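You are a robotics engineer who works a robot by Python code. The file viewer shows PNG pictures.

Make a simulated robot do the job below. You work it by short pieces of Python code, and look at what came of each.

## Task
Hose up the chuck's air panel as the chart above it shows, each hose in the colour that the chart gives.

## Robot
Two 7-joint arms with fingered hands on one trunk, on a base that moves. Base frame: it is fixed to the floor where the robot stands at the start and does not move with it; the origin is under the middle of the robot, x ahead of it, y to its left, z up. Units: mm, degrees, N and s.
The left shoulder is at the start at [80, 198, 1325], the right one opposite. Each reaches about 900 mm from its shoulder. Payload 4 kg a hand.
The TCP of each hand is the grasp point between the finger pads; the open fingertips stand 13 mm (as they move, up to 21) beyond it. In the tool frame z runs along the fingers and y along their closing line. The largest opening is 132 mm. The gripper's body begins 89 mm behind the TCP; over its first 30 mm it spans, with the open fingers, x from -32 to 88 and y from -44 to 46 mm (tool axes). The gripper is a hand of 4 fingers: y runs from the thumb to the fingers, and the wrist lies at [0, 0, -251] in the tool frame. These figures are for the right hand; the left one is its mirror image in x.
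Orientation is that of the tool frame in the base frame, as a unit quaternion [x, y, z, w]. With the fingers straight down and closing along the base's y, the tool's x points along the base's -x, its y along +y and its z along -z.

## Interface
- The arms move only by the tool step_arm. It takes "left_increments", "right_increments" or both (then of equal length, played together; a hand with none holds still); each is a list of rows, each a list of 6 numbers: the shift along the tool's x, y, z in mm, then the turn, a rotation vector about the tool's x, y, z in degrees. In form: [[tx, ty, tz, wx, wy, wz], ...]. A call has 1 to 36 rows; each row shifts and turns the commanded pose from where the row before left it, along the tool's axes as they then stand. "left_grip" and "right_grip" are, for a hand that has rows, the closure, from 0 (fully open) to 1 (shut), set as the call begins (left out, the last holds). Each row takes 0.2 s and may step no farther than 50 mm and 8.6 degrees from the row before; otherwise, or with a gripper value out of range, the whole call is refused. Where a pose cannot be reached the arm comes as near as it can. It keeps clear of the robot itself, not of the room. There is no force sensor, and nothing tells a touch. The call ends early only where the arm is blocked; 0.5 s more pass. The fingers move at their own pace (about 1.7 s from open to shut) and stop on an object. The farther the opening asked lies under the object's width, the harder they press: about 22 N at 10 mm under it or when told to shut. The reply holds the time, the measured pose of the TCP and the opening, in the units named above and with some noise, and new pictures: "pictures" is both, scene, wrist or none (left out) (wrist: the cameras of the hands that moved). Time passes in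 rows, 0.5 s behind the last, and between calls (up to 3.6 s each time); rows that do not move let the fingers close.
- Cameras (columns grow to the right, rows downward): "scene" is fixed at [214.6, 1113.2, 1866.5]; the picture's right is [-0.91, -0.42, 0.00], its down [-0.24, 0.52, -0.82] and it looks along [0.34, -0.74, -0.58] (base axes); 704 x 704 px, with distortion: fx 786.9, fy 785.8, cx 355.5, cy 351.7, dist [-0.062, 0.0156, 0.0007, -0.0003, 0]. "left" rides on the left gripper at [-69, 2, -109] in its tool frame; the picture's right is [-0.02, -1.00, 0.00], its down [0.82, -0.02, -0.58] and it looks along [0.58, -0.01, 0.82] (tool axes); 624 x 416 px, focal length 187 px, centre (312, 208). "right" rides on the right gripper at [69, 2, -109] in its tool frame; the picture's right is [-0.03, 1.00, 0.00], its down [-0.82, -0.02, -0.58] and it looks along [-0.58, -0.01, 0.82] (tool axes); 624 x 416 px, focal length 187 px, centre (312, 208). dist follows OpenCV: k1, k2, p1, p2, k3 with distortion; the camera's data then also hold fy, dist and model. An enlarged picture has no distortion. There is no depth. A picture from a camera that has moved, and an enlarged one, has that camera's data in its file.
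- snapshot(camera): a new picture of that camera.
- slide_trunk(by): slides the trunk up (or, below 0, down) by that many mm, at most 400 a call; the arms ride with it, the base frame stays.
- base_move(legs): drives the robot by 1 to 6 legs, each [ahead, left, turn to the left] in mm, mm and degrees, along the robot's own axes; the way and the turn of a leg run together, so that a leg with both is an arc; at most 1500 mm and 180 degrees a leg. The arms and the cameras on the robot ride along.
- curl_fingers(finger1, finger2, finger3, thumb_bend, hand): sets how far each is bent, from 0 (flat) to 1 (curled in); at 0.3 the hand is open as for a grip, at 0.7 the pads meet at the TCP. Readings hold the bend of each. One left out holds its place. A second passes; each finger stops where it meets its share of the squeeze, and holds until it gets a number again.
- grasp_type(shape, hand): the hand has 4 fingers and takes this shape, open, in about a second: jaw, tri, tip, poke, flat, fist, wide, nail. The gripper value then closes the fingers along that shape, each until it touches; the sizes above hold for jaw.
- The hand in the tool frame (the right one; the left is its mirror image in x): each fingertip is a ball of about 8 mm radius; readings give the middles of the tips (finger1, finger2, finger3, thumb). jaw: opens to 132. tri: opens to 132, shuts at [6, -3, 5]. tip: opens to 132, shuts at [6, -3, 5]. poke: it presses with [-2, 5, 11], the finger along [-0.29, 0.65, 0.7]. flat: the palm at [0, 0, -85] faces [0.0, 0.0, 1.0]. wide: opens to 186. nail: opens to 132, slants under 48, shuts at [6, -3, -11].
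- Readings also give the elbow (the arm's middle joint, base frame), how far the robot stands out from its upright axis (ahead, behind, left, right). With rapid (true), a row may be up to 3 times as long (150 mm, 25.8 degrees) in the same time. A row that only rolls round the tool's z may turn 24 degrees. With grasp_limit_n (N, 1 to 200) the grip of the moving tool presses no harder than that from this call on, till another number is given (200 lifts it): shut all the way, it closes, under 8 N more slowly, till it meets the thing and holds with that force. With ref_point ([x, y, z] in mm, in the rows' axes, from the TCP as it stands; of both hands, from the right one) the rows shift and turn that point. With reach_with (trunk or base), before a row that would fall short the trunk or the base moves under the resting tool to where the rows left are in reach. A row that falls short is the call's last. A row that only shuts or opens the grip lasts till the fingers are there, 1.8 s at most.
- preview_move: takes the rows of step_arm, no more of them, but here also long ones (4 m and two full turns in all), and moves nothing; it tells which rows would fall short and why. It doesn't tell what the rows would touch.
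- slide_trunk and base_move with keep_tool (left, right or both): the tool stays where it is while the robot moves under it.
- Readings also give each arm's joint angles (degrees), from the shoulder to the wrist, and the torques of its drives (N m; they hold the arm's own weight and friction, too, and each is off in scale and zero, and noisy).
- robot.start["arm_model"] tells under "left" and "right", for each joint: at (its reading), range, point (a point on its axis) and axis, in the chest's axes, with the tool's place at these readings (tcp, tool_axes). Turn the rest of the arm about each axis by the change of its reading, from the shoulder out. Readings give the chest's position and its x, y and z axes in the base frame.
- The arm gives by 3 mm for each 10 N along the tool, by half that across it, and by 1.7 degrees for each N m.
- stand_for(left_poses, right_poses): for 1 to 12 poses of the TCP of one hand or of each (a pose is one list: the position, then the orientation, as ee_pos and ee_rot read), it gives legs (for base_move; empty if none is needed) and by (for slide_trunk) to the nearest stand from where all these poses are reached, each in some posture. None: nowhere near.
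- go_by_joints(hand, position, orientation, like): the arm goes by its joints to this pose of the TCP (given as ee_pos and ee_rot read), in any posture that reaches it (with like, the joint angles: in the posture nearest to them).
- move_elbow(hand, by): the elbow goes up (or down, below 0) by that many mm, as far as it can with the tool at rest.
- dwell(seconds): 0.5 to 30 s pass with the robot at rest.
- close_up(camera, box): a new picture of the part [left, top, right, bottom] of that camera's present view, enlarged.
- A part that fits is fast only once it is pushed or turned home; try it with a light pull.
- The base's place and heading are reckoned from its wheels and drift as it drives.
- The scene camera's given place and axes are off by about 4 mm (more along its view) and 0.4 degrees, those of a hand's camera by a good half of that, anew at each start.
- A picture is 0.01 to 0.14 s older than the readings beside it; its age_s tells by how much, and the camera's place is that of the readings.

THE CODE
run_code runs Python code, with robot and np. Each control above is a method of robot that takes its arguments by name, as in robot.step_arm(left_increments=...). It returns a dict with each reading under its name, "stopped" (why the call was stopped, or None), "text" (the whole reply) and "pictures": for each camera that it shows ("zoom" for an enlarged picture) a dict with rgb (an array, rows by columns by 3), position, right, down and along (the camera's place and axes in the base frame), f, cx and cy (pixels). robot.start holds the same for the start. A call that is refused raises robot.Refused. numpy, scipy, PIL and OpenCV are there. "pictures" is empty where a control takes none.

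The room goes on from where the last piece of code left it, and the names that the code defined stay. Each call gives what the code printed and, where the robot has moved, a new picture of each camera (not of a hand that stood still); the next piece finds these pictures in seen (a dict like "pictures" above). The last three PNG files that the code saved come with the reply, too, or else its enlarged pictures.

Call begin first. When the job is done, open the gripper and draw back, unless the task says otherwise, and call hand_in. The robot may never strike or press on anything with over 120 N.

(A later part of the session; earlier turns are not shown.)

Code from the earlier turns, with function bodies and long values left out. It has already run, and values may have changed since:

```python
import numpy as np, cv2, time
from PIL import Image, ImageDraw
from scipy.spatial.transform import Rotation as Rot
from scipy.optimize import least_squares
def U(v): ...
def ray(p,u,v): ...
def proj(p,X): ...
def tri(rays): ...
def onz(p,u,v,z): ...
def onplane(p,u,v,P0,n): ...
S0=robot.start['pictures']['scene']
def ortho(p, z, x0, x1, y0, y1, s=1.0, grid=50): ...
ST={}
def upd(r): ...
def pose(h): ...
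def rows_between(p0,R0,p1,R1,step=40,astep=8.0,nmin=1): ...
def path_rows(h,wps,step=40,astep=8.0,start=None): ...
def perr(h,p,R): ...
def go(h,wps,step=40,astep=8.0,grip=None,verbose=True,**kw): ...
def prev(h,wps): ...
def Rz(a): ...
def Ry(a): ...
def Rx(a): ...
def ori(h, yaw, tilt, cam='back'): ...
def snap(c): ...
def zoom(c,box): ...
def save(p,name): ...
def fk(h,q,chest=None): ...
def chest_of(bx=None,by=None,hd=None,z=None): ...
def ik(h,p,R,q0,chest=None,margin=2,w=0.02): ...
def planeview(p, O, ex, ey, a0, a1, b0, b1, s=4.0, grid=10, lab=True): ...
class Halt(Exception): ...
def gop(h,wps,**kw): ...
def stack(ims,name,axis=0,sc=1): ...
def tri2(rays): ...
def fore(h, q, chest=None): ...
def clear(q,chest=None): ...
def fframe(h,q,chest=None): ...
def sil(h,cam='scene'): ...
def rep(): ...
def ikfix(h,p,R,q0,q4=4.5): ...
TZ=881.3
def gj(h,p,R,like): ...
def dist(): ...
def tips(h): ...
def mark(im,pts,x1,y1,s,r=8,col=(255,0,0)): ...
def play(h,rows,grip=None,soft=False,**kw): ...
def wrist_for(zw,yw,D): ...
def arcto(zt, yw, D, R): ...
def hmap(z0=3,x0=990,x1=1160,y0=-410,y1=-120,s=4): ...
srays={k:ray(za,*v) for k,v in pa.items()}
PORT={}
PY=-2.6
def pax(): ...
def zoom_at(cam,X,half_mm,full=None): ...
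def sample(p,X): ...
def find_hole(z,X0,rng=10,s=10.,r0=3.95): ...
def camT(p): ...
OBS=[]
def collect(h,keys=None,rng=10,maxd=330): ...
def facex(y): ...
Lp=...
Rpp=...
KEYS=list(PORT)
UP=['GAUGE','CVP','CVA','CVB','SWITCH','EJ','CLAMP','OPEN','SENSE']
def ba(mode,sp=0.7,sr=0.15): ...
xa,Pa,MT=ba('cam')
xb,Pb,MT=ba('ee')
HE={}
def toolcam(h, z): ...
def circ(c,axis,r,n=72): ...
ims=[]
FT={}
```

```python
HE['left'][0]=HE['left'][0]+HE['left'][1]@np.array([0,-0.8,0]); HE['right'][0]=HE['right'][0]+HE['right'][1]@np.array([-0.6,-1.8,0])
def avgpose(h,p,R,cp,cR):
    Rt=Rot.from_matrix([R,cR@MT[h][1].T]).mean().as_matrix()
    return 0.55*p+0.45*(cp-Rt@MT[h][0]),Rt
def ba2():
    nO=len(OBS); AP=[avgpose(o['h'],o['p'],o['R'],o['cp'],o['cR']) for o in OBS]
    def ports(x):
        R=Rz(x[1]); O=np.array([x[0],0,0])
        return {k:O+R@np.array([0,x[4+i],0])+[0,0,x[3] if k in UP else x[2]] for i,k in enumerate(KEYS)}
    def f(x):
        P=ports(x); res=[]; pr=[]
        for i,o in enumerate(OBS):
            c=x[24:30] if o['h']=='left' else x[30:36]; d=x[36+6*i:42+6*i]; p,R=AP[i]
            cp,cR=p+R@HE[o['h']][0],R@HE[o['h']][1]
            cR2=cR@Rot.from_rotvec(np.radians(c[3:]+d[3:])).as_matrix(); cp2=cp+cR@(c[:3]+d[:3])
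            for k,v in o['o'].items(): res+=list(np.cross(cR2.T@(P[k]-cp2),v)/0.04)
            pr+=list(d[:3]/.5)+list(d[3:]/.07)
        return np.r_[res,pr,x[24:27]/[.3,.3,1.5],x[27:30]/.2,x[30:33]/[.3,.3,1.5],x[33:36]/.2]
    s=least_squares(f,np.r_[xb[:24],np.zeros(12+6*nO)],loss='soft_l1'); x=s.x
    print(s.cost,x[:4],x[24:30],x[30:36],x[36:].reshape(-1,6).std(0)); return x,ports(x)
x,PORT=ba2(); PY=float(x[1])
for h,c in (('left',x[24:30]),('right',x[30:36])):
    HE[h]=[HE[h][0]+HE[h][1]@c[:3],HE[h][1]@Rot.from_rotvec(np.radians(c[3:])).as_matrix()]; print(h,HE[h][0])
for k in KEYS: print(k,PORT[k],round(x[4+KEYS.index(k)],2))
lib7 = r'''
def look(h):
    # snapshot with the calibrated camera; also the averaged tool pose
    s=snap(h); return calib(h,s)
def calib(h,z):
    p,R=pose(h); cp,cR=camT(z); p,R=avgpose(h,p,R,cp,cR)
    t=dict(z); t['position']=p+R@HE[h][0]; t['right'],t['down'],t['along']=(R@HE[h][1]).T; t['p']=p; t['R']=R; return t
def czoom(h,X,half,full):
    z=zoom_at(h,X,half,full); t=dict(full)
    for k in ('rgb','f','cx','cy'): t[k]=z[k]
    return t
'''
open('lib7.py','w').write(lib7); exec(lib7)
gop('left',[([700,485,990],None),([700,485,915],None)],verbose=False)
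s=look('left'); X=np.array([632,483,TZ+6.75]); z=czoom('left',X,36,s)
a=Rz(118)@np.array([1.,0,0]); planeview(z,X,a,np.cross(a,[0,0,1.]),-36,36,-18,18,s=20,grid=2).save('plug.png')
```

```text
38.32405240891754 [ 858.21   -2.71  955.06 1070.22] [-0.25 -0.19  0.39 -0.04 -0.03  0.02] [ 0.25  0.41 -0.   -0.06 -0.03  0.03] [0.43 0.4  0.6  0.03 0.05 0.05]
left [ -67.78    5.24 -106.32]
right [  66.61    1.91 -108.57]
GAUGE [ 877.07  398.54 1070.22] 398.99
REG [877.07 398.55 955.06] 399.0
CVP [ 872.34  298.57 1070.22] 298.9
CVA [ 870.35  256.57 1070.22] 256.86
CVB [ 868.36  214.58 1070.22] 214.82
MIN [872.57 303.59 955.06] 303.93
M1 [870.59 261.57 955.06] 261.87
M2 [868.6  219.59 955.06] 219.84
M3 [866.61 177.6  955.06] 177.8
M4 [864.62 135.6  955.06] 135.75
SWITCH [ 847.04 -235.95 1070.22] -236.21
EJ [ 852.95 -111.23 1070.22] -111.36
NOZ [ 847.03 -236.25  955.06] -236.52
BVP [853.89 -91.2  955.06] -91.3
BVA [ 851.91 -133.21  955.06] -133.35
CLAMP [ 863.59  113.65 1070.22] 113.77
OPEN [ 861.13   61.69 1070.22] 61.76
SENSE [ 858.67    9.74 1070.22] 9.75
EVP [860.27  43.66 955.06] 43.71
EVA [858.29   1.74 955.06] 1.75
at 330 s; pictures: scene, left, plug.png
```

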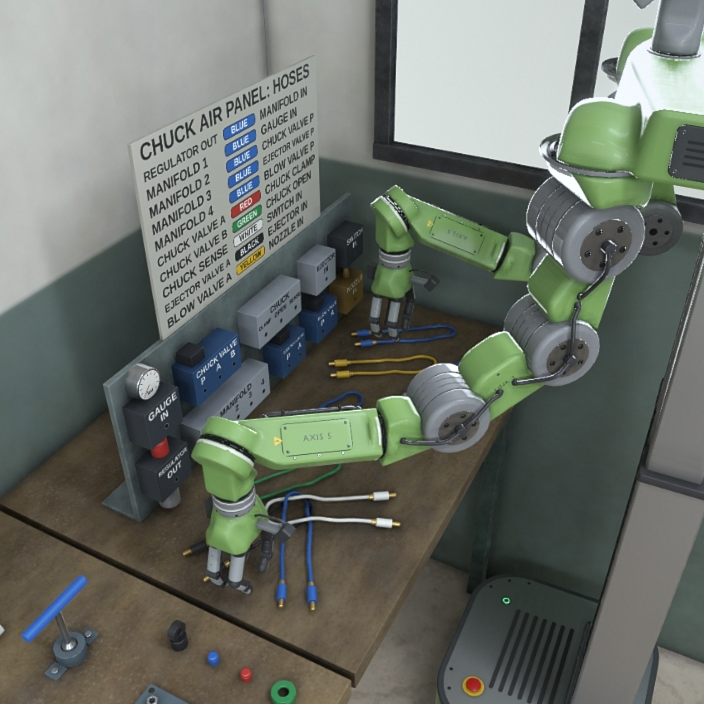

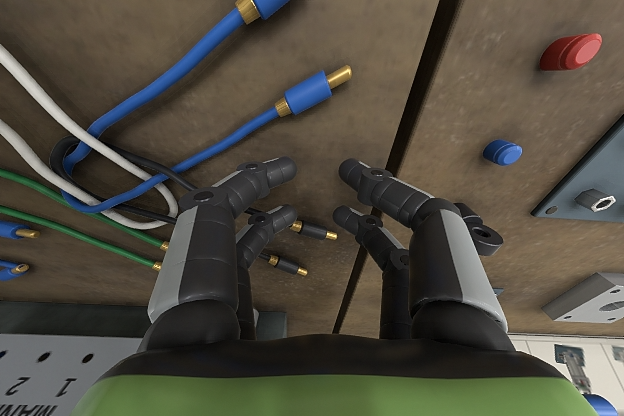

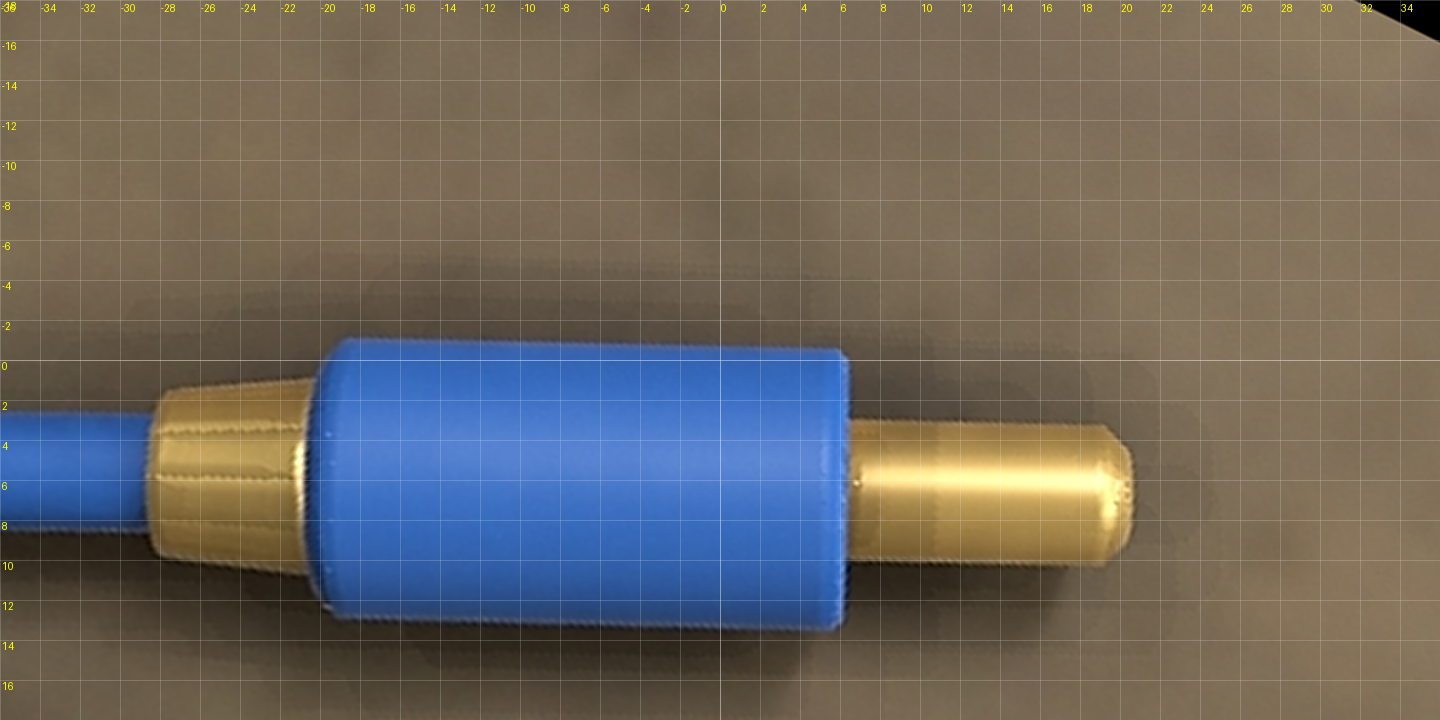

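```python
lib8 = r'''
PARTS=[[(14.0,2.3),(12.8,3.5),(0,3.5)],[(0,6.6),(-0.4,7.0),(-25.6,7.0),(-26,6.6)],[(-26,5.0),(-34.5,4.25)]]
def axis_of(yaw,pitch):
    y,p=np.radians([yaw,pitch]); return np.array([np.cos(y)*np.cos(p),np.sin(y)*np.cos(p),np.sin(p)])
def frame_of(yaw,pitch): return Rz(yaw)@Ry(-pitch)
def plug_pts(cam,x,masks=(),ds=0.6):
    B=x[:3]; F=frame_of(x[3],x[4]); th=np.linspace(0,2*np.pi,72,endpoint=False)
    sc=(cam['position']-B)@F[:,0]; hulls=[]; loc=[]
    for part in PARTS:
        L=np.vstack([np.stack([np.full(72,s),r*np.cos(th),r*np.sin(th)],1) for s,r in part])
        uv=proj(cam,B+L@F.T); idx=cv2.convexHull(uv.astype(np.float32),returnPoints=False)[:,0]
        hulls.append(uv[idx].astype(np.float32)); loc.append(L[idx])
    dist_=[max(0,min(p[-1][0],p[0][0])-sc,sc-max(p[0][0],p[-1][0])) for p in PARTS]
    ppm=cam['f']/((B-cam['position'])@cam['along']); out=[];nr=[];pid=[]
    for i in range(3):
        H=hulls[i].astype(float); L=loc[i]; H2=np.vstack([H,H[:1]]); L2=np.vstack([L,L[:1]])
        seg=np.linalg.norm(np.diff(H2,axis=0),axis=1); cs=np.r_[0,np.cumsum(seg)]; c=H.mean(0)
        for t in np.arange(0,cs[-1],ds*ppm):
            j=min(np.searchsorted(cs,t,side='right')-1,len(seg)-1); w=(t-cs[j])/max(seg[j],1e-9)
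            uv=H2[j]*(1-w)+H2[j+1]*w; l=L2[j]*(1-w)+L2[j+1]*w; e=(H2[j+1]-H2[j])/max(seg[j],1e-9); n=np.array([e[1],-e[0]])
            if n@(uv-c)<0: n=-n
            if any(k!=i and dist_[k]<=dist_[i] and cv2.pointPolygonTest(hulls[k],(float(uv[0]),float(uv[1])),True)>-0.5*ppm for k in range(3)): continue
            if i==2 and (l[0]<-34.0 or l[0]>-26.3): continue
            X=B+F@l; d=U(X-cam['position'])
            if any(np.linalg.norm(np.cross(m-cam['position'],d))<r for m,r in masks): continue
            out.append(l); nr.append(n); pid.append(i)
    return np.array(out),np.array(nr),np.array(pid),ppm
def finger_masks(h,cam):
    m=[]
    for t in np.array(ST[h+'_fingertips']):
        for k in (0,6,12,18):
            m.append((cam['p']+cam['R']@(t+np.array([0,np.sign(t[1])*0.75*k,-0.66*k])),9.3+0.1*k))
    return m
def gradim(cam):
    im=np.sqrt(cam['rgb'].astype(np.float32)+4)*12
    return cv2.GaussianBlur(im,(0,0),0.8)
def edge_prof(G,uv,n,rng):
    t=np.arange(-rng-1,rng+1.01,0.5); P=(uv[:,None,:]+t[None,:,None]*n[:,None,:]).astype(np.float32)
    v=cv2.remap(G,P[...,0],P[...,1],cv2.INTER_LINEAR,borderMode=cv2.BORDER_REPLICATE)
    d=v[:,4:]-v[:,:-4]; m=d.mean(-1,keepdims=True)
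    return t[2:-2],np.sqrt((m[...,0]**2)+3*((d-m)**2).sum(-1))
def coarse(cam,x,masks,dxy=7,dyaw=16,G=None):
    G=gradim(cam) if G is None else G
    L,n,pid,ppm=plug_pts(cam,x,masks,ds=1.2)
    Gs=cv2.GaussianBlur(G,(0,0),0.35*ppm); gx=cv2.Sobel(Gs,-1,1,0); gy=cv2.Sobel(Gs,-1,0,1); best=(-1,x)
    g=np.arange(-dxy,dxy+.1,0.7); DX,DY=[a.ravel() for a in np.meshgrid(g,g)]; mid=x[:3]-10*axis_of(x[3],x[4])
    for dy in np.arange(-dyaw,dyaw+.1,2):
        y=x.copy(); y[3]+=dy; y[:3]=mid+10*axis_of(y[3],y[4]); L,n,pid,_=plug_pts(cam,y,masks,ds=1.2)
        X=y[:3]+L@frame_of(y[3],y[4]).T; XX=X[None]+np.stack([DX,DY,0*DX],1)[:,None]
        uv=proj(cam,XX.reshape(-1,3)).reshape(len(DX),-1,2).astype(np.float32)
        d=cv2.remap(gx,uv[...,0],uv[...,1],cv2.INTER_LINEAR)*n[None,:,0,None]+cv2.remap(gy,uv[...,0],uv[...,1],cv2.INTER_LINEAR)*n[None,:,1,None]
        m=d.mean(-1,keepdims=True); s=np.sqrt(np.sqrt(m[...,0]**2+3*((d-m)**2).sum(-1))).mean(1); j=s.argmax()
        if s[j]>best[0]: z=y.copy(); z[0]+=DX[j]; z[1]+=DY[j]; best=(s[j],z)
    return best[1]
def fit_plug(cam,x0,sig,masks=(),xi=None,rngs=(1.6,1.0,0.6,0.4,0.3)):
    G=gradim(cam); x0=np.array(x0,float); x=np.array(x0 if xi is None else xi,float); Hh,Ww=G.shape[:2]
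    for rg in rngs:
        L,n,pid,ppm=plug_pts(cam,x,masks); uv=proj(cam,x[:3]+L@frame_of(x[3],x[4]).T)
        t,g=edge_prof(G,uv,n,max(2,round(rg*ppm))); gw=g*np.exp(-0.5*(t/(1.3*rg*ppm))**2)
        j=np.clip(gw.argmax(1),1,len(t)-2); ii=np.arange(len(j)); a,b,c=g[ii,j-1],g[ii,j],g[ii,j+1]
        off=t[j]+0.5*np.clip(0.5*(a-c)/np.minimum(a-2*b+c,-1e-6),-1,1); w=np.clip(b/25,0,1)*(b>=a)*(b>=c)*(uv[:,0]>3)*(uv[:,0]<Ww-4)*(uv[:,1]>3)*(uv[:,1]<Hh-4)*np.where(pid==2,0.4,1)
        E=uv+off[:,None]*n; sd=max(0.08,0.2*rg)*ppm
        def f(y):
            r=((proj(cam,y[:3]+L@frame_of(y[3],y[4]).T)-E)*n).sum(1)/sd
            return np.r_[0.35*w*np.sign(r)*np.sqrt(2*np.log1p(r*r/2)),(y-x0)/np.array(sig)]
        s=least_squares(f,x); x=s.x
    r=((proj(cam,x[:3]+L@frame_of(x[3],x[4]).T)-E)*n).sum(1)/ppm
    good=(abs(r)<0.15)&(w>0.2)
    return x,dict(good=round(good.mean(),2),sd=np.sqrt(np.diag(np.linalg.inv(s.jac.T@s.jac))),L=L,E=E,ok=good)
def draw_fit(cam,x,info,extra=(),gain=1.3):
    im=Image.fromarray(np.clip(cam['rgb']*gain,0,255).astype(np.uint8)); d=ImageDraw.Draw(im)
    for u,ok in zip(proj(cam,x[:3]+info['L']@frame_of(x[3],x[4]).T),info['ok']):
        d.rectangle([u[0]-.5,u[1]-.5,u[0]+.5,u[1]+.5],fill=(0,255,0) if ok else (255,0,0))
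    for P in extra: d.line([tuple(u) for u in proj(cam,P)],fill=(255,0,255))
    return im
def table_plug(h,xy,yaw,dxy=7,dyaw=16,s=None):
    # xy: middle of the body
    s=s if s is not None else look(h); X=np.array([xy[0],xy[1],TZ+7]); z=czoom(h,X,30+dxy*.7,s); m=finger_masks(h,z)
    x=np.r_[X+13*axis_of(yaw,0),yaw,0.]
    if dxy>0: x=coarse(z,x,m,dxy,dyaw)
    x,info=fit_plug(z,x,[5,5,0.5,10,1.0],m)
    return x,info,z
'''
open('lib8.py','w').write(lib8); exec(lib8)
t=time.time(); x,info,z=table_plug('left',(636,481),112); print(x,info['good'],info['sd'],time.time()-t)
x2,i2=fit_plug(z,x,[5,5,10,10,20]); print(x2,i2['good'],i2['sd'])
im1=draw_fit(z,x,info)
gop('left',[([700,485,960],None),([690,420,960],ori('left',45,0))],verbose=False)
x3,i3,z3=table_plug('left',(775,352),53); print(x3,i3['good'],i3['sd']); x4,i4=fit_plug(z3,x3,[5,5,10,10,20],finger_masks('left',z3)); print(x4,i4['good'],i4['sd'])
x5,i5,z5=table_plug('left',(743,480),70); print(x5,i5['good'],i5['sd'])
_=stack([im1,draw_fit(z3,x3,i3),draw_fit(z5,x5,i5)],'fit.png',1)
```

```text
[634.77 491.52 888.09 116.69   0.76] 0.78 [0.03 0.05 0.25 0.1  0.6 ] 2.3456828594207764
[634.75 491.58 887.91 116.76   1.72] 0.8 [0.03 0.04 0.24 0.11 0.62]
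[790.96 355.99 888.03  54.86   0.16] 0.25 [0.43 0.33 0.44 0.79 0.97]
[792.5  357.01 887.    54.97   0.03] 0.35 [0.93 0.34 1.13 3.84 5.54]
[754.51 496.52 888.3   66.21  -0.05] 0.35 [0.31 0.4  0.48 0.39 0.99]
at 332 s; pictures: scene, left, fit.png
```

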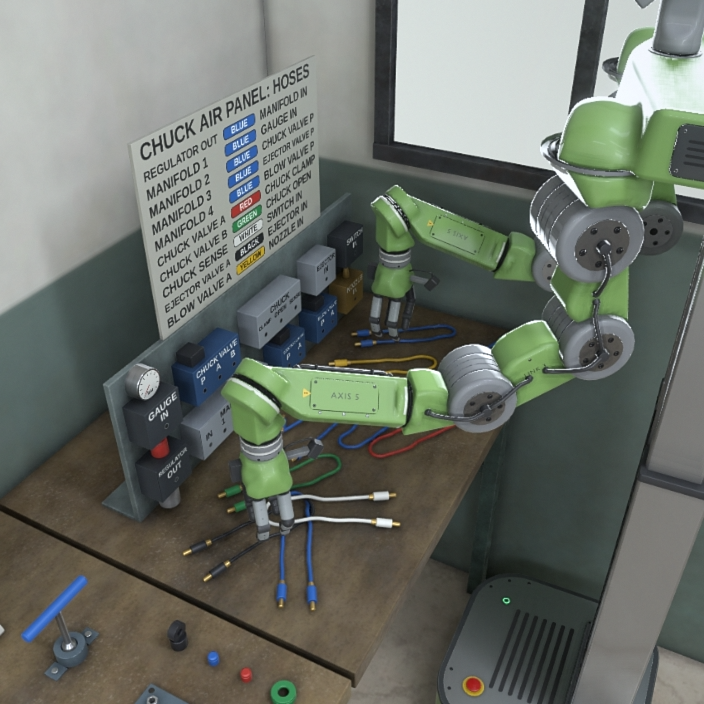

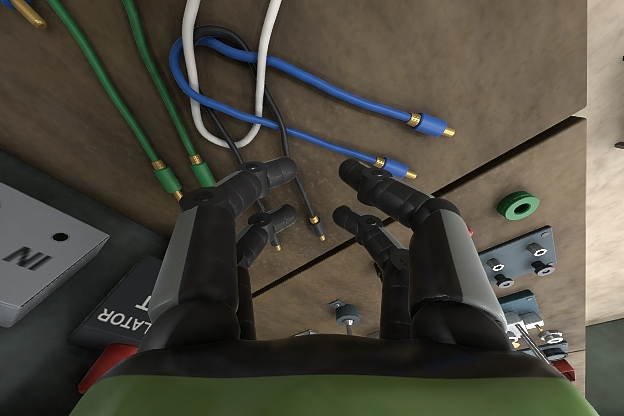

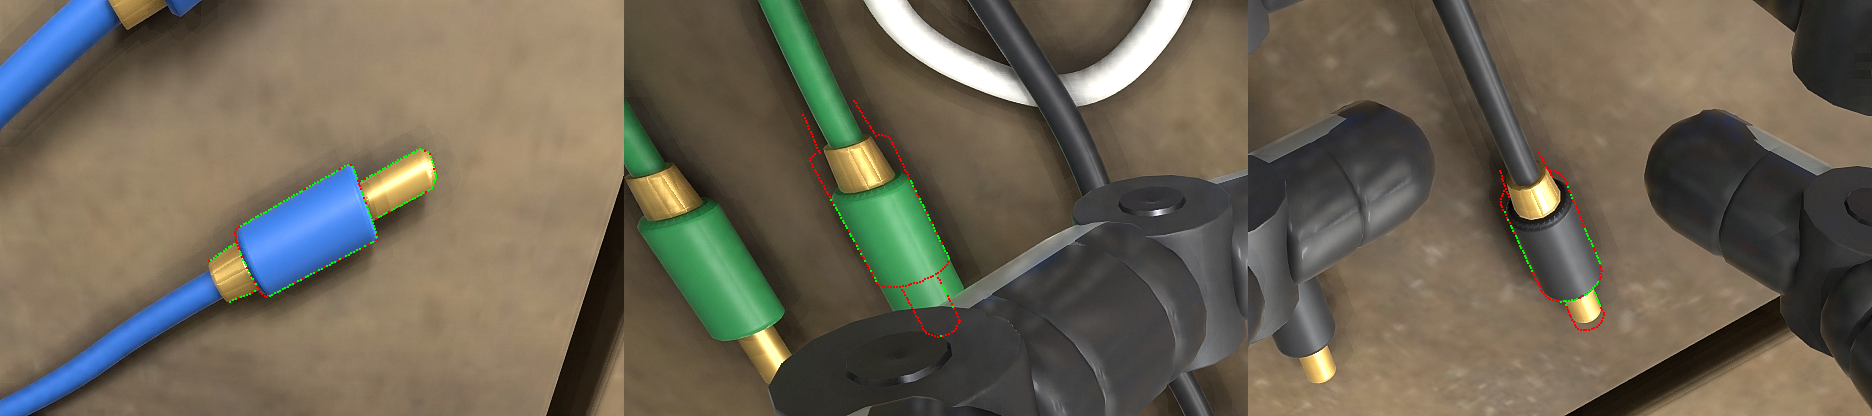

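```python
lib9 = r'''
def jac(h,pt=None):
    q=np.array(ST[h+'_joint angles'],float); p,R,_=fk(h,q); J=np.zeros((6,7))
    for i in range(7):
        d=q.copy(); d[i]+=0.01; p2,R2,_=fk(h,d)
        J[:3,i]=(p2-p)/np.radians(0.01)/1000; J[3:,i]=Rot.from_matrix(R2@R.T).as_rotvec()/np.radians(0.01)
    return J
def tq(h): return np.array(ST[h+'_joint torques'],float)
def force(h,t0):
    # force the hand exerts at the TCP, from the change of the drive torques
    W=1/np.array([.25,.45,.45,.25,.08,.08,.05]); J=jac(h)[:3]
    return np.linalg.lstsq((J*W).T,(tq(h)-t0)*W,rcond=None)[0]
def shift(h,d,step=2.0,**kw):
    d=np.array(d,float); n=int(max(1,np.ceil(np.linalg.norm(d)/step))); R=pose(h)[1]
    return play(h,[[float(v) for v in R.T@d/n]+[0.,0.,0.]]*n,**kw)
'''
open('lib9.py','w').write(lib9); exec(lib9)
gop('left',[([680,400,1020],ori('left',0,0))],verbose=False)
n_,ey,ez=pax(); R0r=ori('right',PY,0); Pt=PORT['BVP']-15*ey+[0,0,6]
gop('right',[(Pt-75*n_,R0r)],verbose=False); gop('right',[(Pt-54*n_,R0r)],step=5,verbose=False); t0=tq('right'); p0=pose('right')[0]
for i in range(12):
    shift('right',1.5*n_); F=force('right',t0); print(round((Pt-pose('right')[0])@n_,1),'cmd',round((Pt-p0)@n_-1.5*(i+1),1),F.round(1))
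    if F@n_>7: break
shift('right',-40*n_,step=10);
```

```text
55.0 cmd 54.8 [-1.  -0.4  0.8]
53.3 cmd 53.3 [-0.9 -0.5  1.4]
51.5 cmd 51.8 [-0.1 -0.1 -0.1]
51.0 cmd 50.3 [0. 0. 0.]
48.8 cmd 48.8 [-0.4 -0.4  1. ]
47.1 cmd 47.3 [-0.1 -0.   0.4]
45.9 cmd 45.8 [-0.1 -0.3  0.3]
43.7 cmd 44.3 [ 0.2 -0.   0.4]
43.1 cmd 42.8 [-0.7 -0.6  1. ]
42.8 cmd 41.3 [0.  0.2 0. ]
40.7 cmd 39.8 [-0.9 -0.7  1.3]
39.0 cmd 38.3 [-0.9 -0.7  2. ]
at 345 s; pictures: scene, right, left
```

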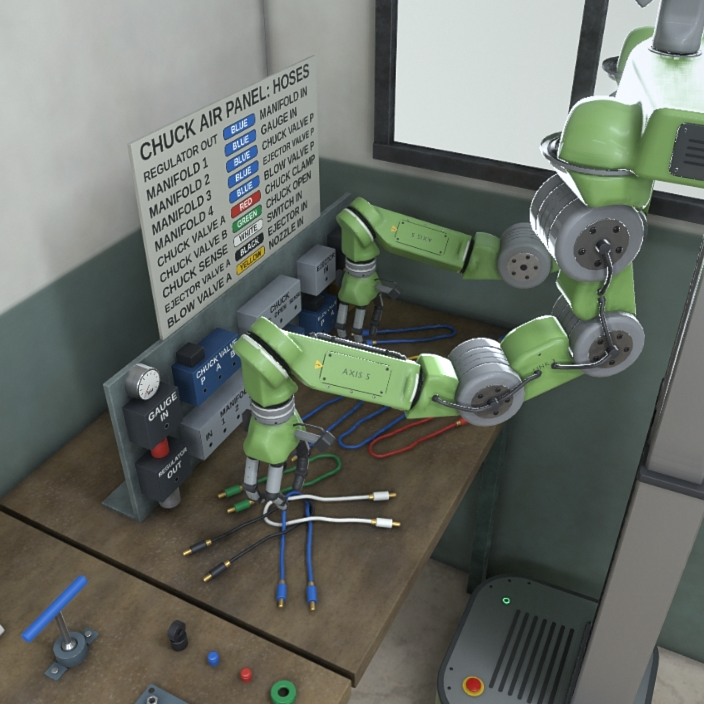

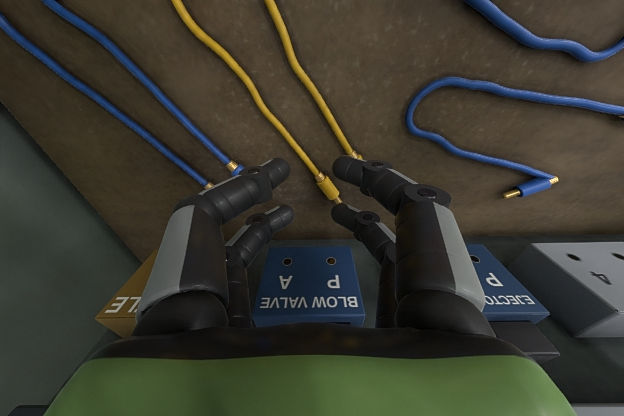

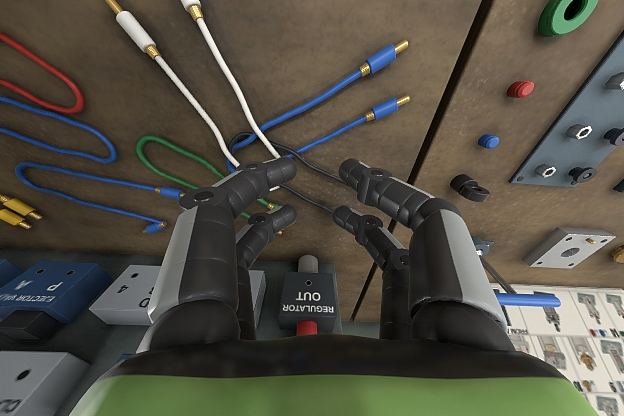

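```python
lib10 = r'''
SG={'left':1.,'right':-1.}   # tool x of the front pair is SG*18
def yaw_of(h,R=None):
    R=pose(h)[1] if R is None else R; f=SG[h]*R[:,0]; return np.degrees(np.arctan2(f[1],f[0]))
def yaw_unwrapped(h):
    y=yaw_of(h); q=ST[h+'_joint angles']
    lo=-215 if h=='left' else -125
    y=(y-lo)%360+lo
    return y
def wrapyaw(h,y):
    lo=-225 if h=='left' else -135
    return (y-lo)%360+lo
def turn_wps(h,p1,yaw1,tilt=0):
    p0,_=pose(h); y0=wrapyaw(h,yaw_of(h)); y1=wrapyaw(h,yaw1); n=int(max(1,np.ceil(abs(y1-y0)/80)))
    return [(p0+(np.array(p1,float)-p0)*(i+1)/n,ori(h,y0+(y1-y0)*(i+1)/n,tilt*(i+1)/n)) for i in range(n)]
def travel(h,p1,yaw1,zs=None,tilt=0,step=30,astep=8,**kw):
    p0,_=pose(h); p1=np.array(p1,float); w=[]
    if zs is not None:
        if p0[2]<zs-3: gop(h,[([p0[0],p0[1],zs],None)],step=min(step,20),verbose=False)
        w=turn_wps(h,[p1[0],p1[1],max(zs,p1[2])],yaw1,tilt)+([(p1,None)] if p1[2]<zs-1 else [])
    else: w=turn_wps(h,p1,yaw1,tilt)
    return gop(h,w,step=step,astep=astep,verbose=False,**kw)
def table_plug(h,xy,yaw,dxy=7,dyaw=16,s=None,pitches=(0,),dz=0):
    s=s if s is not None else look(h); X=np.array([xy[0],xy[1],TZ+7+dz]); z=czoom(h,X,30+dxy*.7,s); m=finger_masks(h,z); best=None; G=gradim(z)
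    for pt in pitches:
        x=np.r_[X+13*axis_of(yaw,0),yaw,pt]
        if pt>0: x[2]+=26*np.sin(np.radians(pt))
        if dxy>0: x=coarse(z,x,m,dxy,dyaw,G)
        x,info=fit_plug(z,x,[5,5,0.8,10,5.0],m)
        if best is None or info['good']>best[1]['good']: best=(x,info)
    return best[0],best[1],z
GS=20.0
def grasp_tcp(x,gs=None):
    gs=GS if gs is None else gs
    c=x[:3]-gs*axis_of(x[3],x[4]); p=c-18*axis_of(x[3],0); p[2]=max(TZ+13.0,c[2]+5.2); return p
def mid_of(x): return (x[:3]-13*axis_of(x[3],x[4]))
def tipmarks(h,cam,p,yaw,w=None):
    R=ori(h,yaw,0); return [circ(p+R@np.array(t),[0,0,1.],8) for t in ST[h+'_fingertips']]
def hover(h,xy,yaw,zs=960,dz=40,grip=0.8,**kw):
    a=axis_of(yaw,0); p=np.array([xy[0],xy[1],TZ+13+dz])-25*a
    travel(h,p,yaw,zs,grip=grip,grasp_limit_n=200)
    x,info,z=table_plug(h,xy,yaw,**kw); print('plug',x,'good',info['good'])
    return x,info,z
def to_tool(cam,x):
    return cam['R'].T@(x[:3]-cam['p']),cam['R'].T@axis_of(x[3],x[4])
def from_tool(cam,bt,at):
    a=cam['R']@at; return np.r_[cam['p']+cam['R']@bt,np.degrees(np.arctan2(a[1],a[0])),np.degrees(np.arcsin(a[2]))]
HELD={}
def held_fit(h,s=None,sig=(2,2,2,6,6),multi=False):
    s=s if s is not None else look(h); x0=from_tool(s,*HELD[h]); z=czoom(h,mid_of(x0)+3*axis_of(x0[3],x0[4]),27,s); m=finger_masks(h,z); best=None
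    a=axis_of(x0[3],0); l=np.cross([0,0,1.],a); piv=x0[:3]-GS*axis_of(x0[3],x0[4])
    trials=[(0,0,0)]
    for dp,dl,dz in trials+([(p_,l_,z_) for p_ in (0,-6,6,-12,12) for l_ in (0,-1.5,1.5) for z_ in (0,-2)][1:] if True else []):
        xi=x0.copy(); xi[4]+=dp; xi[:3]=piv+GS*axis_of(xi[3],xi[4])+dl*l+[0,0,dz]
        x,info=fit_plug(z,x0,sig,m,xi=xi)
        if best is None or info['good']>best[1]['good']: best=(x,info)
        if best[1]['good']>0.62 and not multi: break
    x,info=best; bt,at=to_tool(z,x); HELD[h]=(bt,at)
    print('held: shoulder',bt,'yaw %.1f pitch %.1f'%(np.degrees(np.arctan2(at[1]*(-1 if h=='left' else -1),at[0]*SG[h])),-np.degrees(np.arcsin(at[2]))),'good',info['good'],'sd',info['sd'],'tips',np.array(ST[h+'_fingertips'])[:,1])
    return x,info,z
def grab(h,x,lift=15,limit=200,refit=True,gs=None):
    ims=[]; p=grasp_tcp(x,gs)
    gop(h,[(p+[0,0,18],ori(h,x[3],0))],step=10,astep=4,verbose=False)
    s=look(h); z=czoom(h,mid_of(x),30,s)
    if refit:
        x2,info=fit_plug(z,x,[3,3,0.8,5,4],finger_masks(h,z)); print('refit',x2,info['good']); ims.append(draw_fit(z,x2,info,tipmarks(h,z,grasp_tcp(x2,gs),x2[3])))
        if info['good']>0.5: x=x2
    p=grasp_tcp(x,gs); t0=tq(h)
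    R1=ori(h,x[3],0); w1=rows_between(s['p'],s['R'],p+[0,0,14],R1,5,3); w2=rows_between(p+[0,0,14],R1,p+[0,0,-0.8],R1,3)
    play(h,w1+w2); print('down',pose(h)[0]-p,'F',force(h,t0).round(1))
    s=look(h); HELD[h]=to_tool(s,x)
    play(h,[[0]*6]*2,grip=1.0,grasp_limit_n=limit); print('shut',pose(h)[0]-p,ST[h+'_fingertips'])
    xx,info,z=held_fit(h); ims.append(draw_fit(z,xx,info))
    if lift:
        shift(h,[0,0,lift],step=5); xx,info,z=held_fit(h); ims.append(draw_fit(z,xx,info))
    stack(ims,'fit.png',1)
'''
open('lib10.py','w').write(lib10); exec(lib10)
travel('right',[680,-150,1000],0)
x,info,z=hover('left',(790,362),55)
save(draw_fit(z,x,info,tipmarks('left',z,grasp_tcp(x),x[3])),'fit.png')
```

```text
plug [797.26 363.33 888.34  54.8   -0.22] good 0.48
at 349 s; pictures: scene, right, left, fit.png
```

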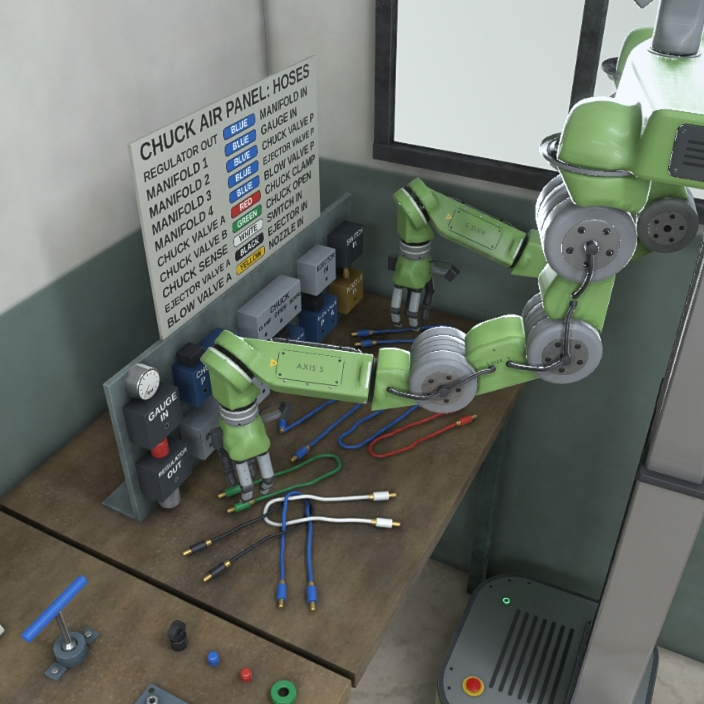

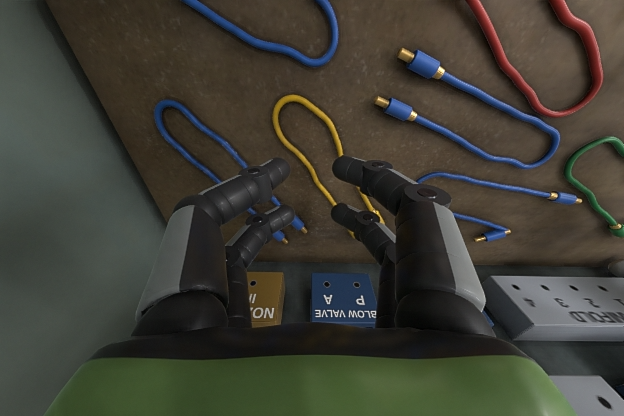

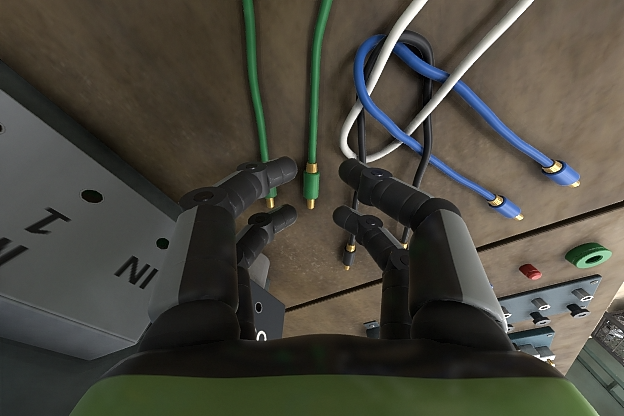

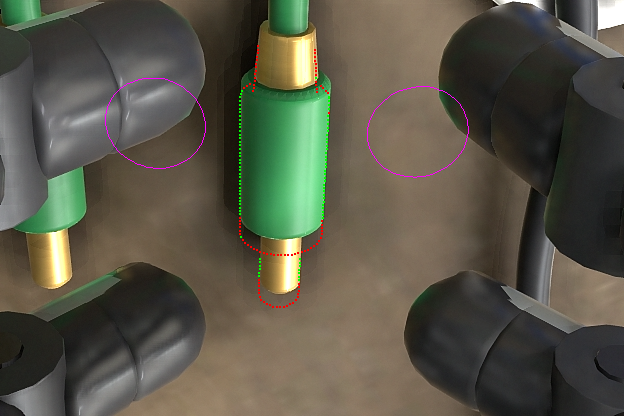

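```python
def fs(c):
    Rc=Rot.from_rotvec(np.radians(c[3:])).as_matrix(); res=[]
    for k,(o,d) in srays.items(): res+=list(np.cross(PORT[k]-(o+c[:3]),Rc@d)/0.5)
    o,d=ray(S0,282.5,602.5)
    return np.r_[res,c[:3]/8,c[3:]/0.7]
sc_=least_squares(fs,np.zeros(6)); SC=sc_.x; print(SC,np.abs(sc_.fun[:-6]).max()*.5)
def scal(s):
    t=dict(s); Rc=Rot.from_rotvec(np.radians(SC[3:])).as_matrix(); t['position']=s['position']+SC[:3]
    for k in ('right','down','along'): t[k]=Rc@s[k]
    return t
print(proj(scal(S0),[634.8,491.5,888.3]),proj(S0,[634.8,491.5,888.3]))
def coarse(cam,x,masks,dxy=7,dyaw=16,G=None):
    G=gradim(cam) if G is None else G
    L,n,pid,ppm=plug_pts(cam,x,masks,ds=1.2)
    Gs=cv2.GaussianBlur(G,(0,0),0.35*ppm); gx=cv2.Sobel(Gs,-1,1,0); gy=cv2.Sobel(Gs,-1,0,1); best=(-1,x)
    g=np.arange(-dxy,dxy+.1,0.7); DX,DY=[a.ravel() for a in np.meshgrid(g,g)]; mid=x[:3]-10*axis_of(x[3],x[4])
    for dy in np.arange(-dyaw,dyaw+.1,2.5):
        y=x.copy(); y[3]+=dy; y[:3]=mid+10*axis_of(y[3],y[4]); L,n,pid,_=plug_pts(cam,y,masks,ds=1.0)
        X=y[:3]+L@frame_of(y[3],y[4]).T; XX=X[None]+np.stack([DX,DY,0*DX],1)[:,None]
        uv=proj(cam,XX.reshape(-1,3)).reshape(len(DX),-1,2).astype(np.float32)
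        d=cv2.remap(gx,uv[...,0],uv[...,1],cv2.INTER_LINEAR)*n[None,:,0,None]+cv2.remap(gy,uv[...,0],uv[...,1],cv2.INTER_LINEAR)*n[None,:,1,None]
        ax=U(proj(cam,y[:3]+axis_of(y[3],y[4]))-proj(cam,y[:3])); w=1+1.5*np.abs(n@ax)
        m=d.mean(-1,keepdims=True); s=(np.sqrt(np.sqrt(m[...,0]**2+3*((d-m)**2).sum(-1)))*w).sum(1)/w.sum(); j=s.argmax()
        if s[j]>best[0]: z=y.copy(); z[0]+=DX[j]; z[1]+=DY[j]; best=(s[j],z)
    return best[1]
t=time.time(); x,info,z=table_plug('left',(790,362),55,dxy=14); print(x,info['good'],time.time()-t)
save(draw_fit(z,x,info,tipmarks('left',z,grasp_tcp(x),x[3])),'fit.png')
ortho(scal(S0),TZ+6,440,900,-400,560,1.4).save('map.png')
```

```text
[10.65  3.12  2.52  0.22  0.13 -0.24] 0.43762844030698034
[280.76 599.4 ] [275.7 600.9]
[795.37 360.64 888.49  54.81   0.16] 0.83 1.968583106994629
at 349 s; pictures: fit.png, map.png
```

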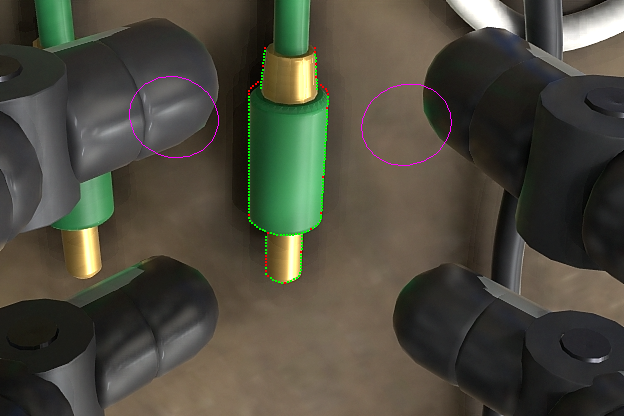

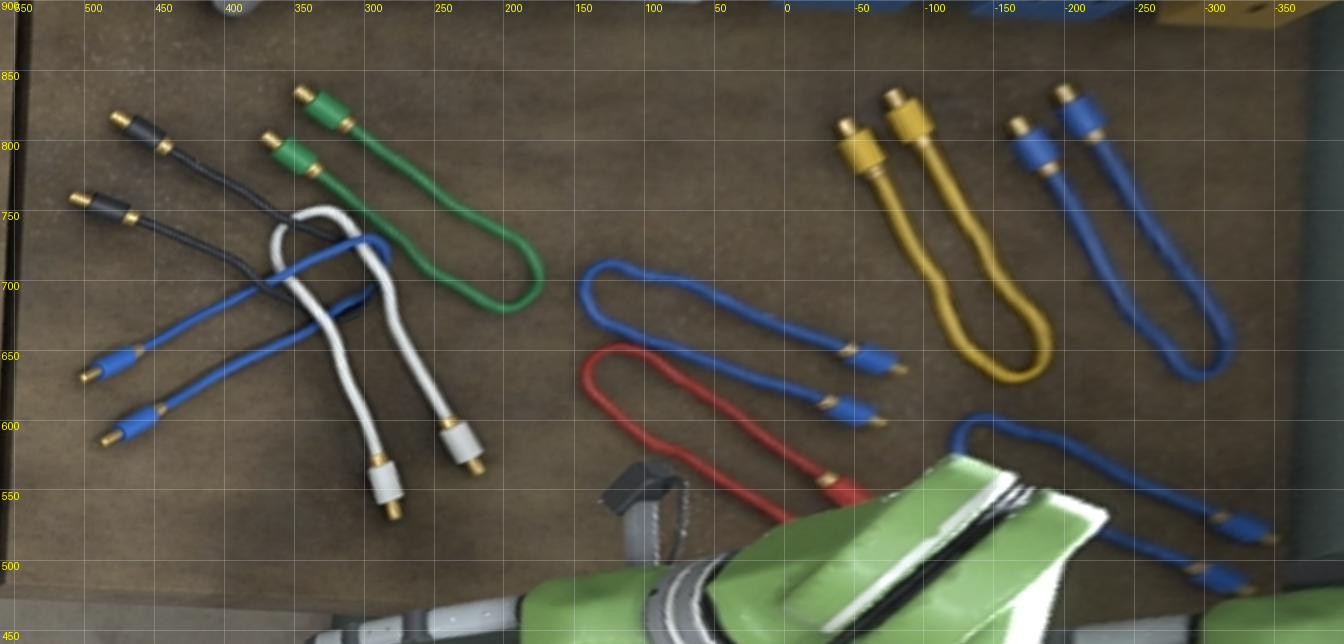

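```python
grab('left',x)
```

```text
refit [795.09 361.24 887.9   54.88   0.37] 0.81
down [ 0.87 -0.46  4.9 ] F [  1.9  -0.8 -11.4]
shut [0.27 0.34 2.7 ] [[-18.0, -2.9, 2.7], [18.3, 10.9, 5.1], [17.3, -12.7, 5.6], [-19.0, -19.1, 3.6]]
held: shoulder [38.05  2.2  10.96] yaw -8.9 pitch 0.5 good 0.76 sd [0.38 0.58 0.69 0.22 0.57] tips [ -2.9  10.9 -12.7 -19.1]
held: shoulder [34.46  0.62 14.72] yaw -3.3 pitch -0.8 good 0.51 sd [0.71 1.09 1.39 0.27 0.7 ] tips [ -2.9   6.2  -7.5 -15.8]
at 358 s; pictures: scene, left, fit.png
```

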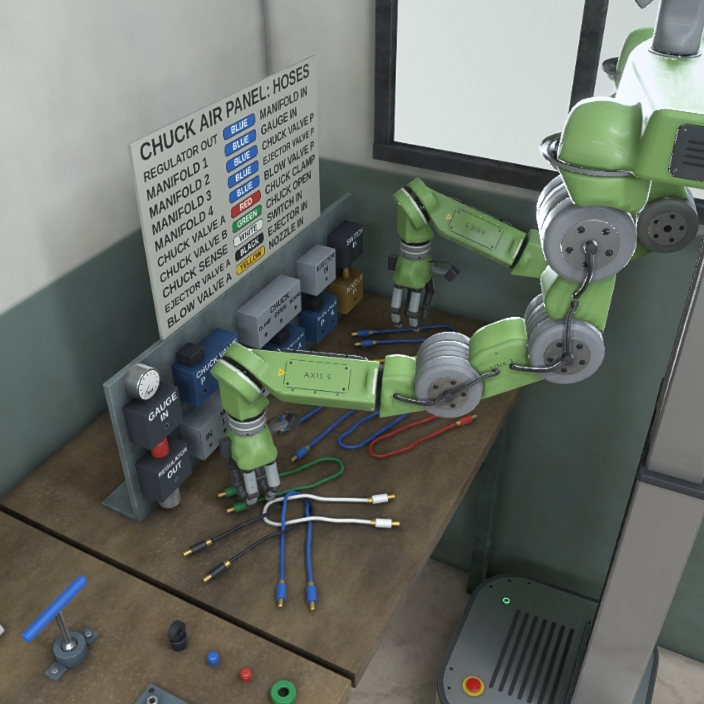

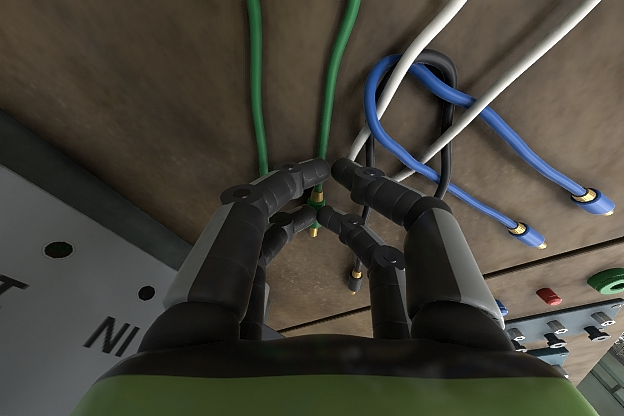

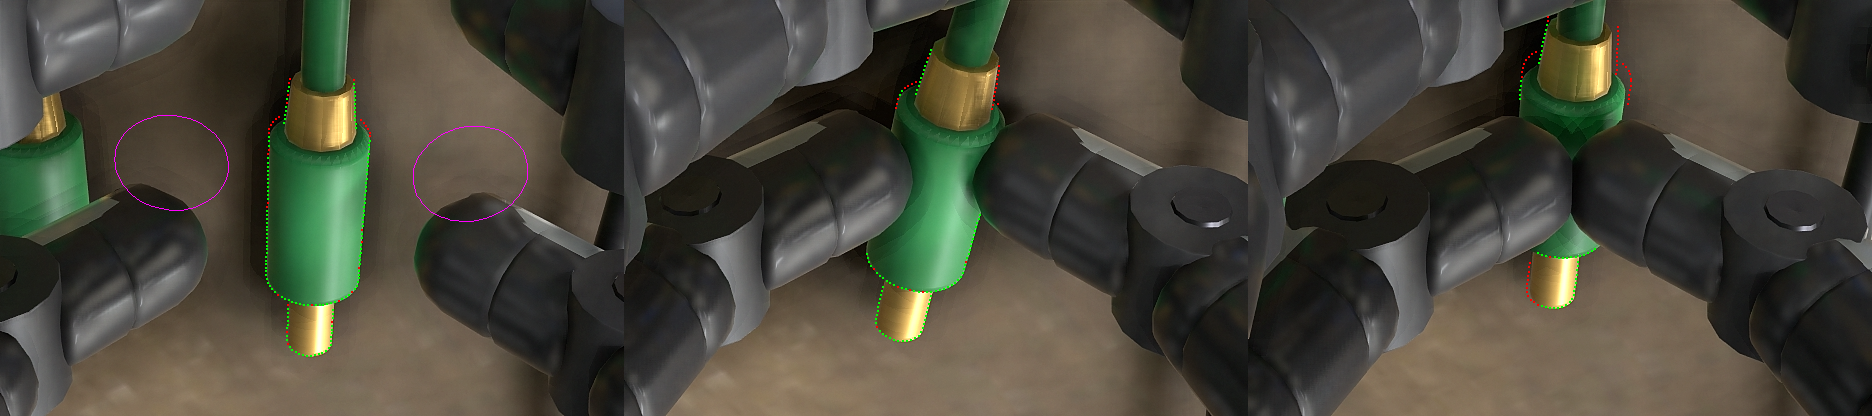

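```python
shift('left',[0,0,-8],step=4); play('left',[[0]*6]*3,grip=0.83); shift('left',[0,0,45],step=10)
def local_map(h,c,half=70,s=None,z0=5,x=None,sc=None,name='map.png',w=None):
    s=s if s is not None else look(h); X=np.array([c[0],c[1],TZ+z0]); z=czoom(h,X,half*1.1,s); sc=sc or 420/half
    im=ortho(z,TZ+z0,c[0]-half,c[0]+half,c[1]-half,c[1]+half,sc,grid=10 if half<=80 else 20)
    if x is not None:
        p=grasp_tcp(x); R=ori(h,x[3],0); ft=np.array(ST[h+'_fingertips'])
        if w: ft[:,1]=np.sign(ft[:,1])*(w/2+8)
        mark(im,p+ft@R.T,c[0]+half,c[1]+half,sc)
    if name: im.save(name)
    return im
x,info,z=table_plug('left',(788,350),55,dxy=10); print(x,info['good'])
_=local_map('left',(770,330),x=x)
```

```text
[796.13 361.76 887.84  52.15  -0.01] 0.77
at 362 s; pictures: scene, left, map.png
```

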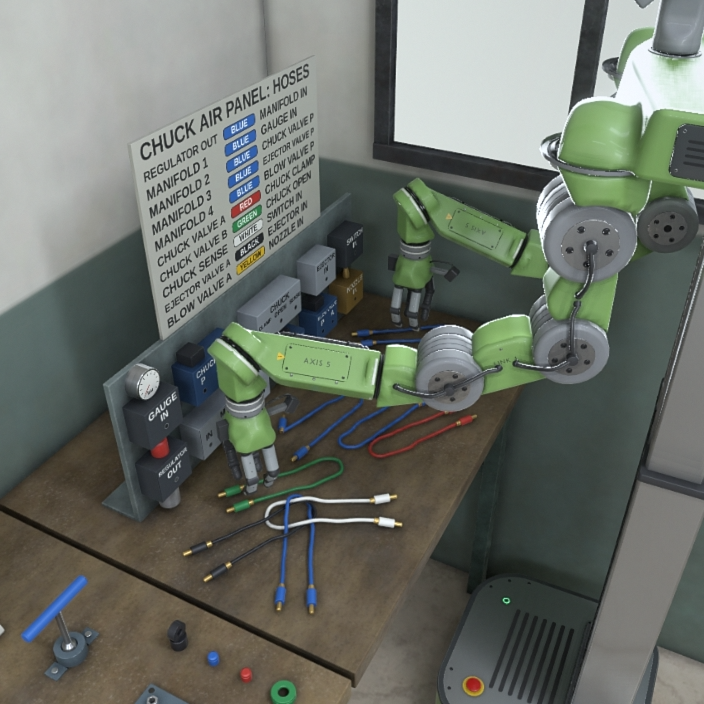

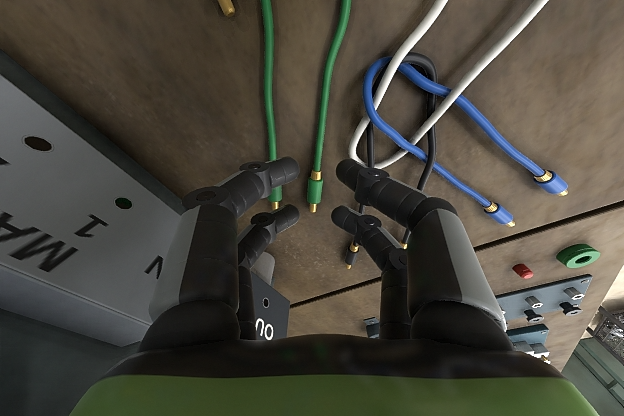

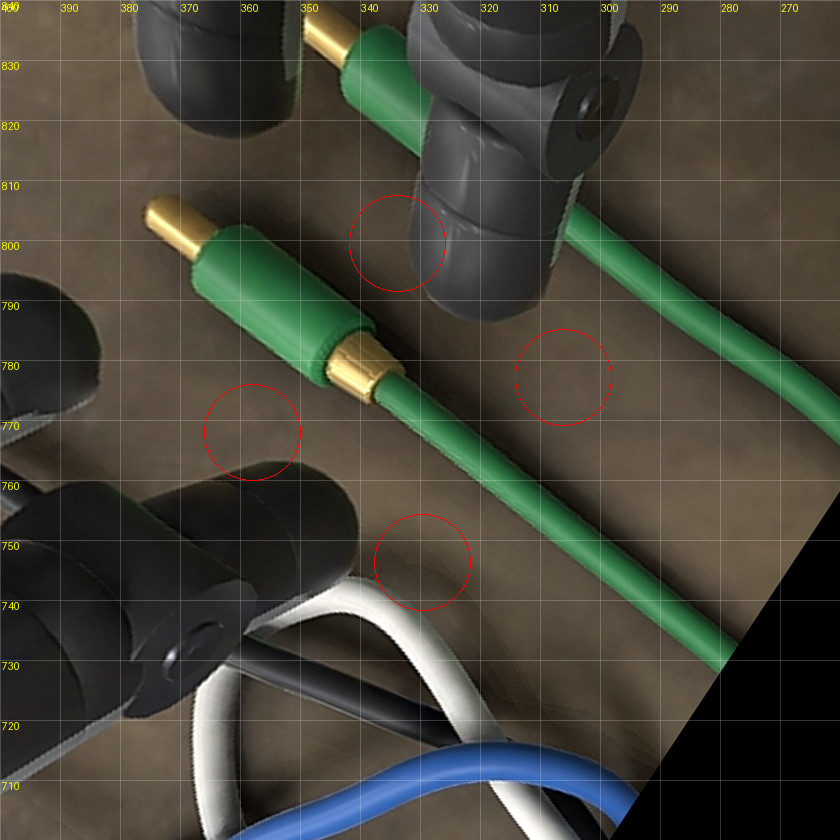

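```python
lib11 = r'''
def grab(h,x,lift=15,limit=200,refit=True,gs=None,press=2.5,tol=1.3,grip=None):
    ims=[]; p=grasp_tcp(x,gs)
    gop(h,[(p+[0,0,20],ori(h,x[3],0))],step=10,astep=4,verbose=False,grip=grip)
    s=look(h); z=czoom(h,mid_of(x),30,s)
    if refit:
        x2,info=fit_plug(z,x,[3,3,0.8,5,4],finger_masks(h,z)); print('refit',x2,info['good']); ims.append(draw_fit(z,x2,info,tipmarks(h,z,grasp_tcp(x2,gs),x2[3])))
        if info['good']>0.5: x=x2
    p=grasp_tcp(x,gs); t0=tq(h)
    R1=ori(h,x[3],0); w1=rows_between(s['p'],s['R'],p+[0,0,14],R1,5,3); w2=rows_between(p+[0,0,14],R1,p+[0,0,-press],R1,3)
    play(h,w1+w2); s=look(h); print('down',s['p']-p,'F',force(h,t0).round(1))
    HELD[h]=to_tool(s,x)
    if s['p'][2]-p[2]>tol:
        stack(ims,'fit.png',1) if ims else None; raise Halt('tips not down')
    play(h,[[0]*6]*2,grip=1.0,grasp_limit_n=limit); print('shut',pose(h)[0]-p,'F',force(h,t0).round(1),ST[h+'_fingertips'])
    xx,info,z=held_fit(h); ims.append(draw_fit(z,xx,info))
    if lift:
        shift(h,[0,0,lift+press],step=5); xx,info,z=held_fit(h); ims.append(draw_fit(z,xx,info)); print(ST[h+'_fingertips'])
    stack(ims,'fit.png',1)
'''
open('lib11.py','w').write(lib11); exec(lib11)
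grab('left',x)
```

```text
refit [796.47 362.44 887.77  52.11   0.27] 0.85
down [-0.15 -1.38  0.96] F [ 1.   0.9 -6. ]
shut [ 0.86 -1.05  1.4 ] F [ 0.5  0.6 -7. ] [[-18.0, 10.9, 6.5], [17.9, 12.7, 5.4], [18.0, -14.0, 6.6], [-17.9, -8.7, 5.3]]
held: shoulder [37.7  -0.69  7.99] yaw 1.7 pitch 0.0 good 0.82 sd [0.34 0.5  0.58 0.2  0.55] tips [ 10.9  12.7 -14.   -8.7]
held: shoulder [38.42 -1.63  8.91] yaw 2.2 pitch 1.5 good 0.83 sd [0.47 0.72 0.83 0.24 0.58] tips [  9.5  10.4 -11.5  -7.6]
[[-17.9, 9.5, 6.2], [18.4, 10.4, 5.1], [18.0, -11.5, 5.2], [-18.8, -7.6, 5.6]]
at 368 s; pictures: scene, left, fit.png
```

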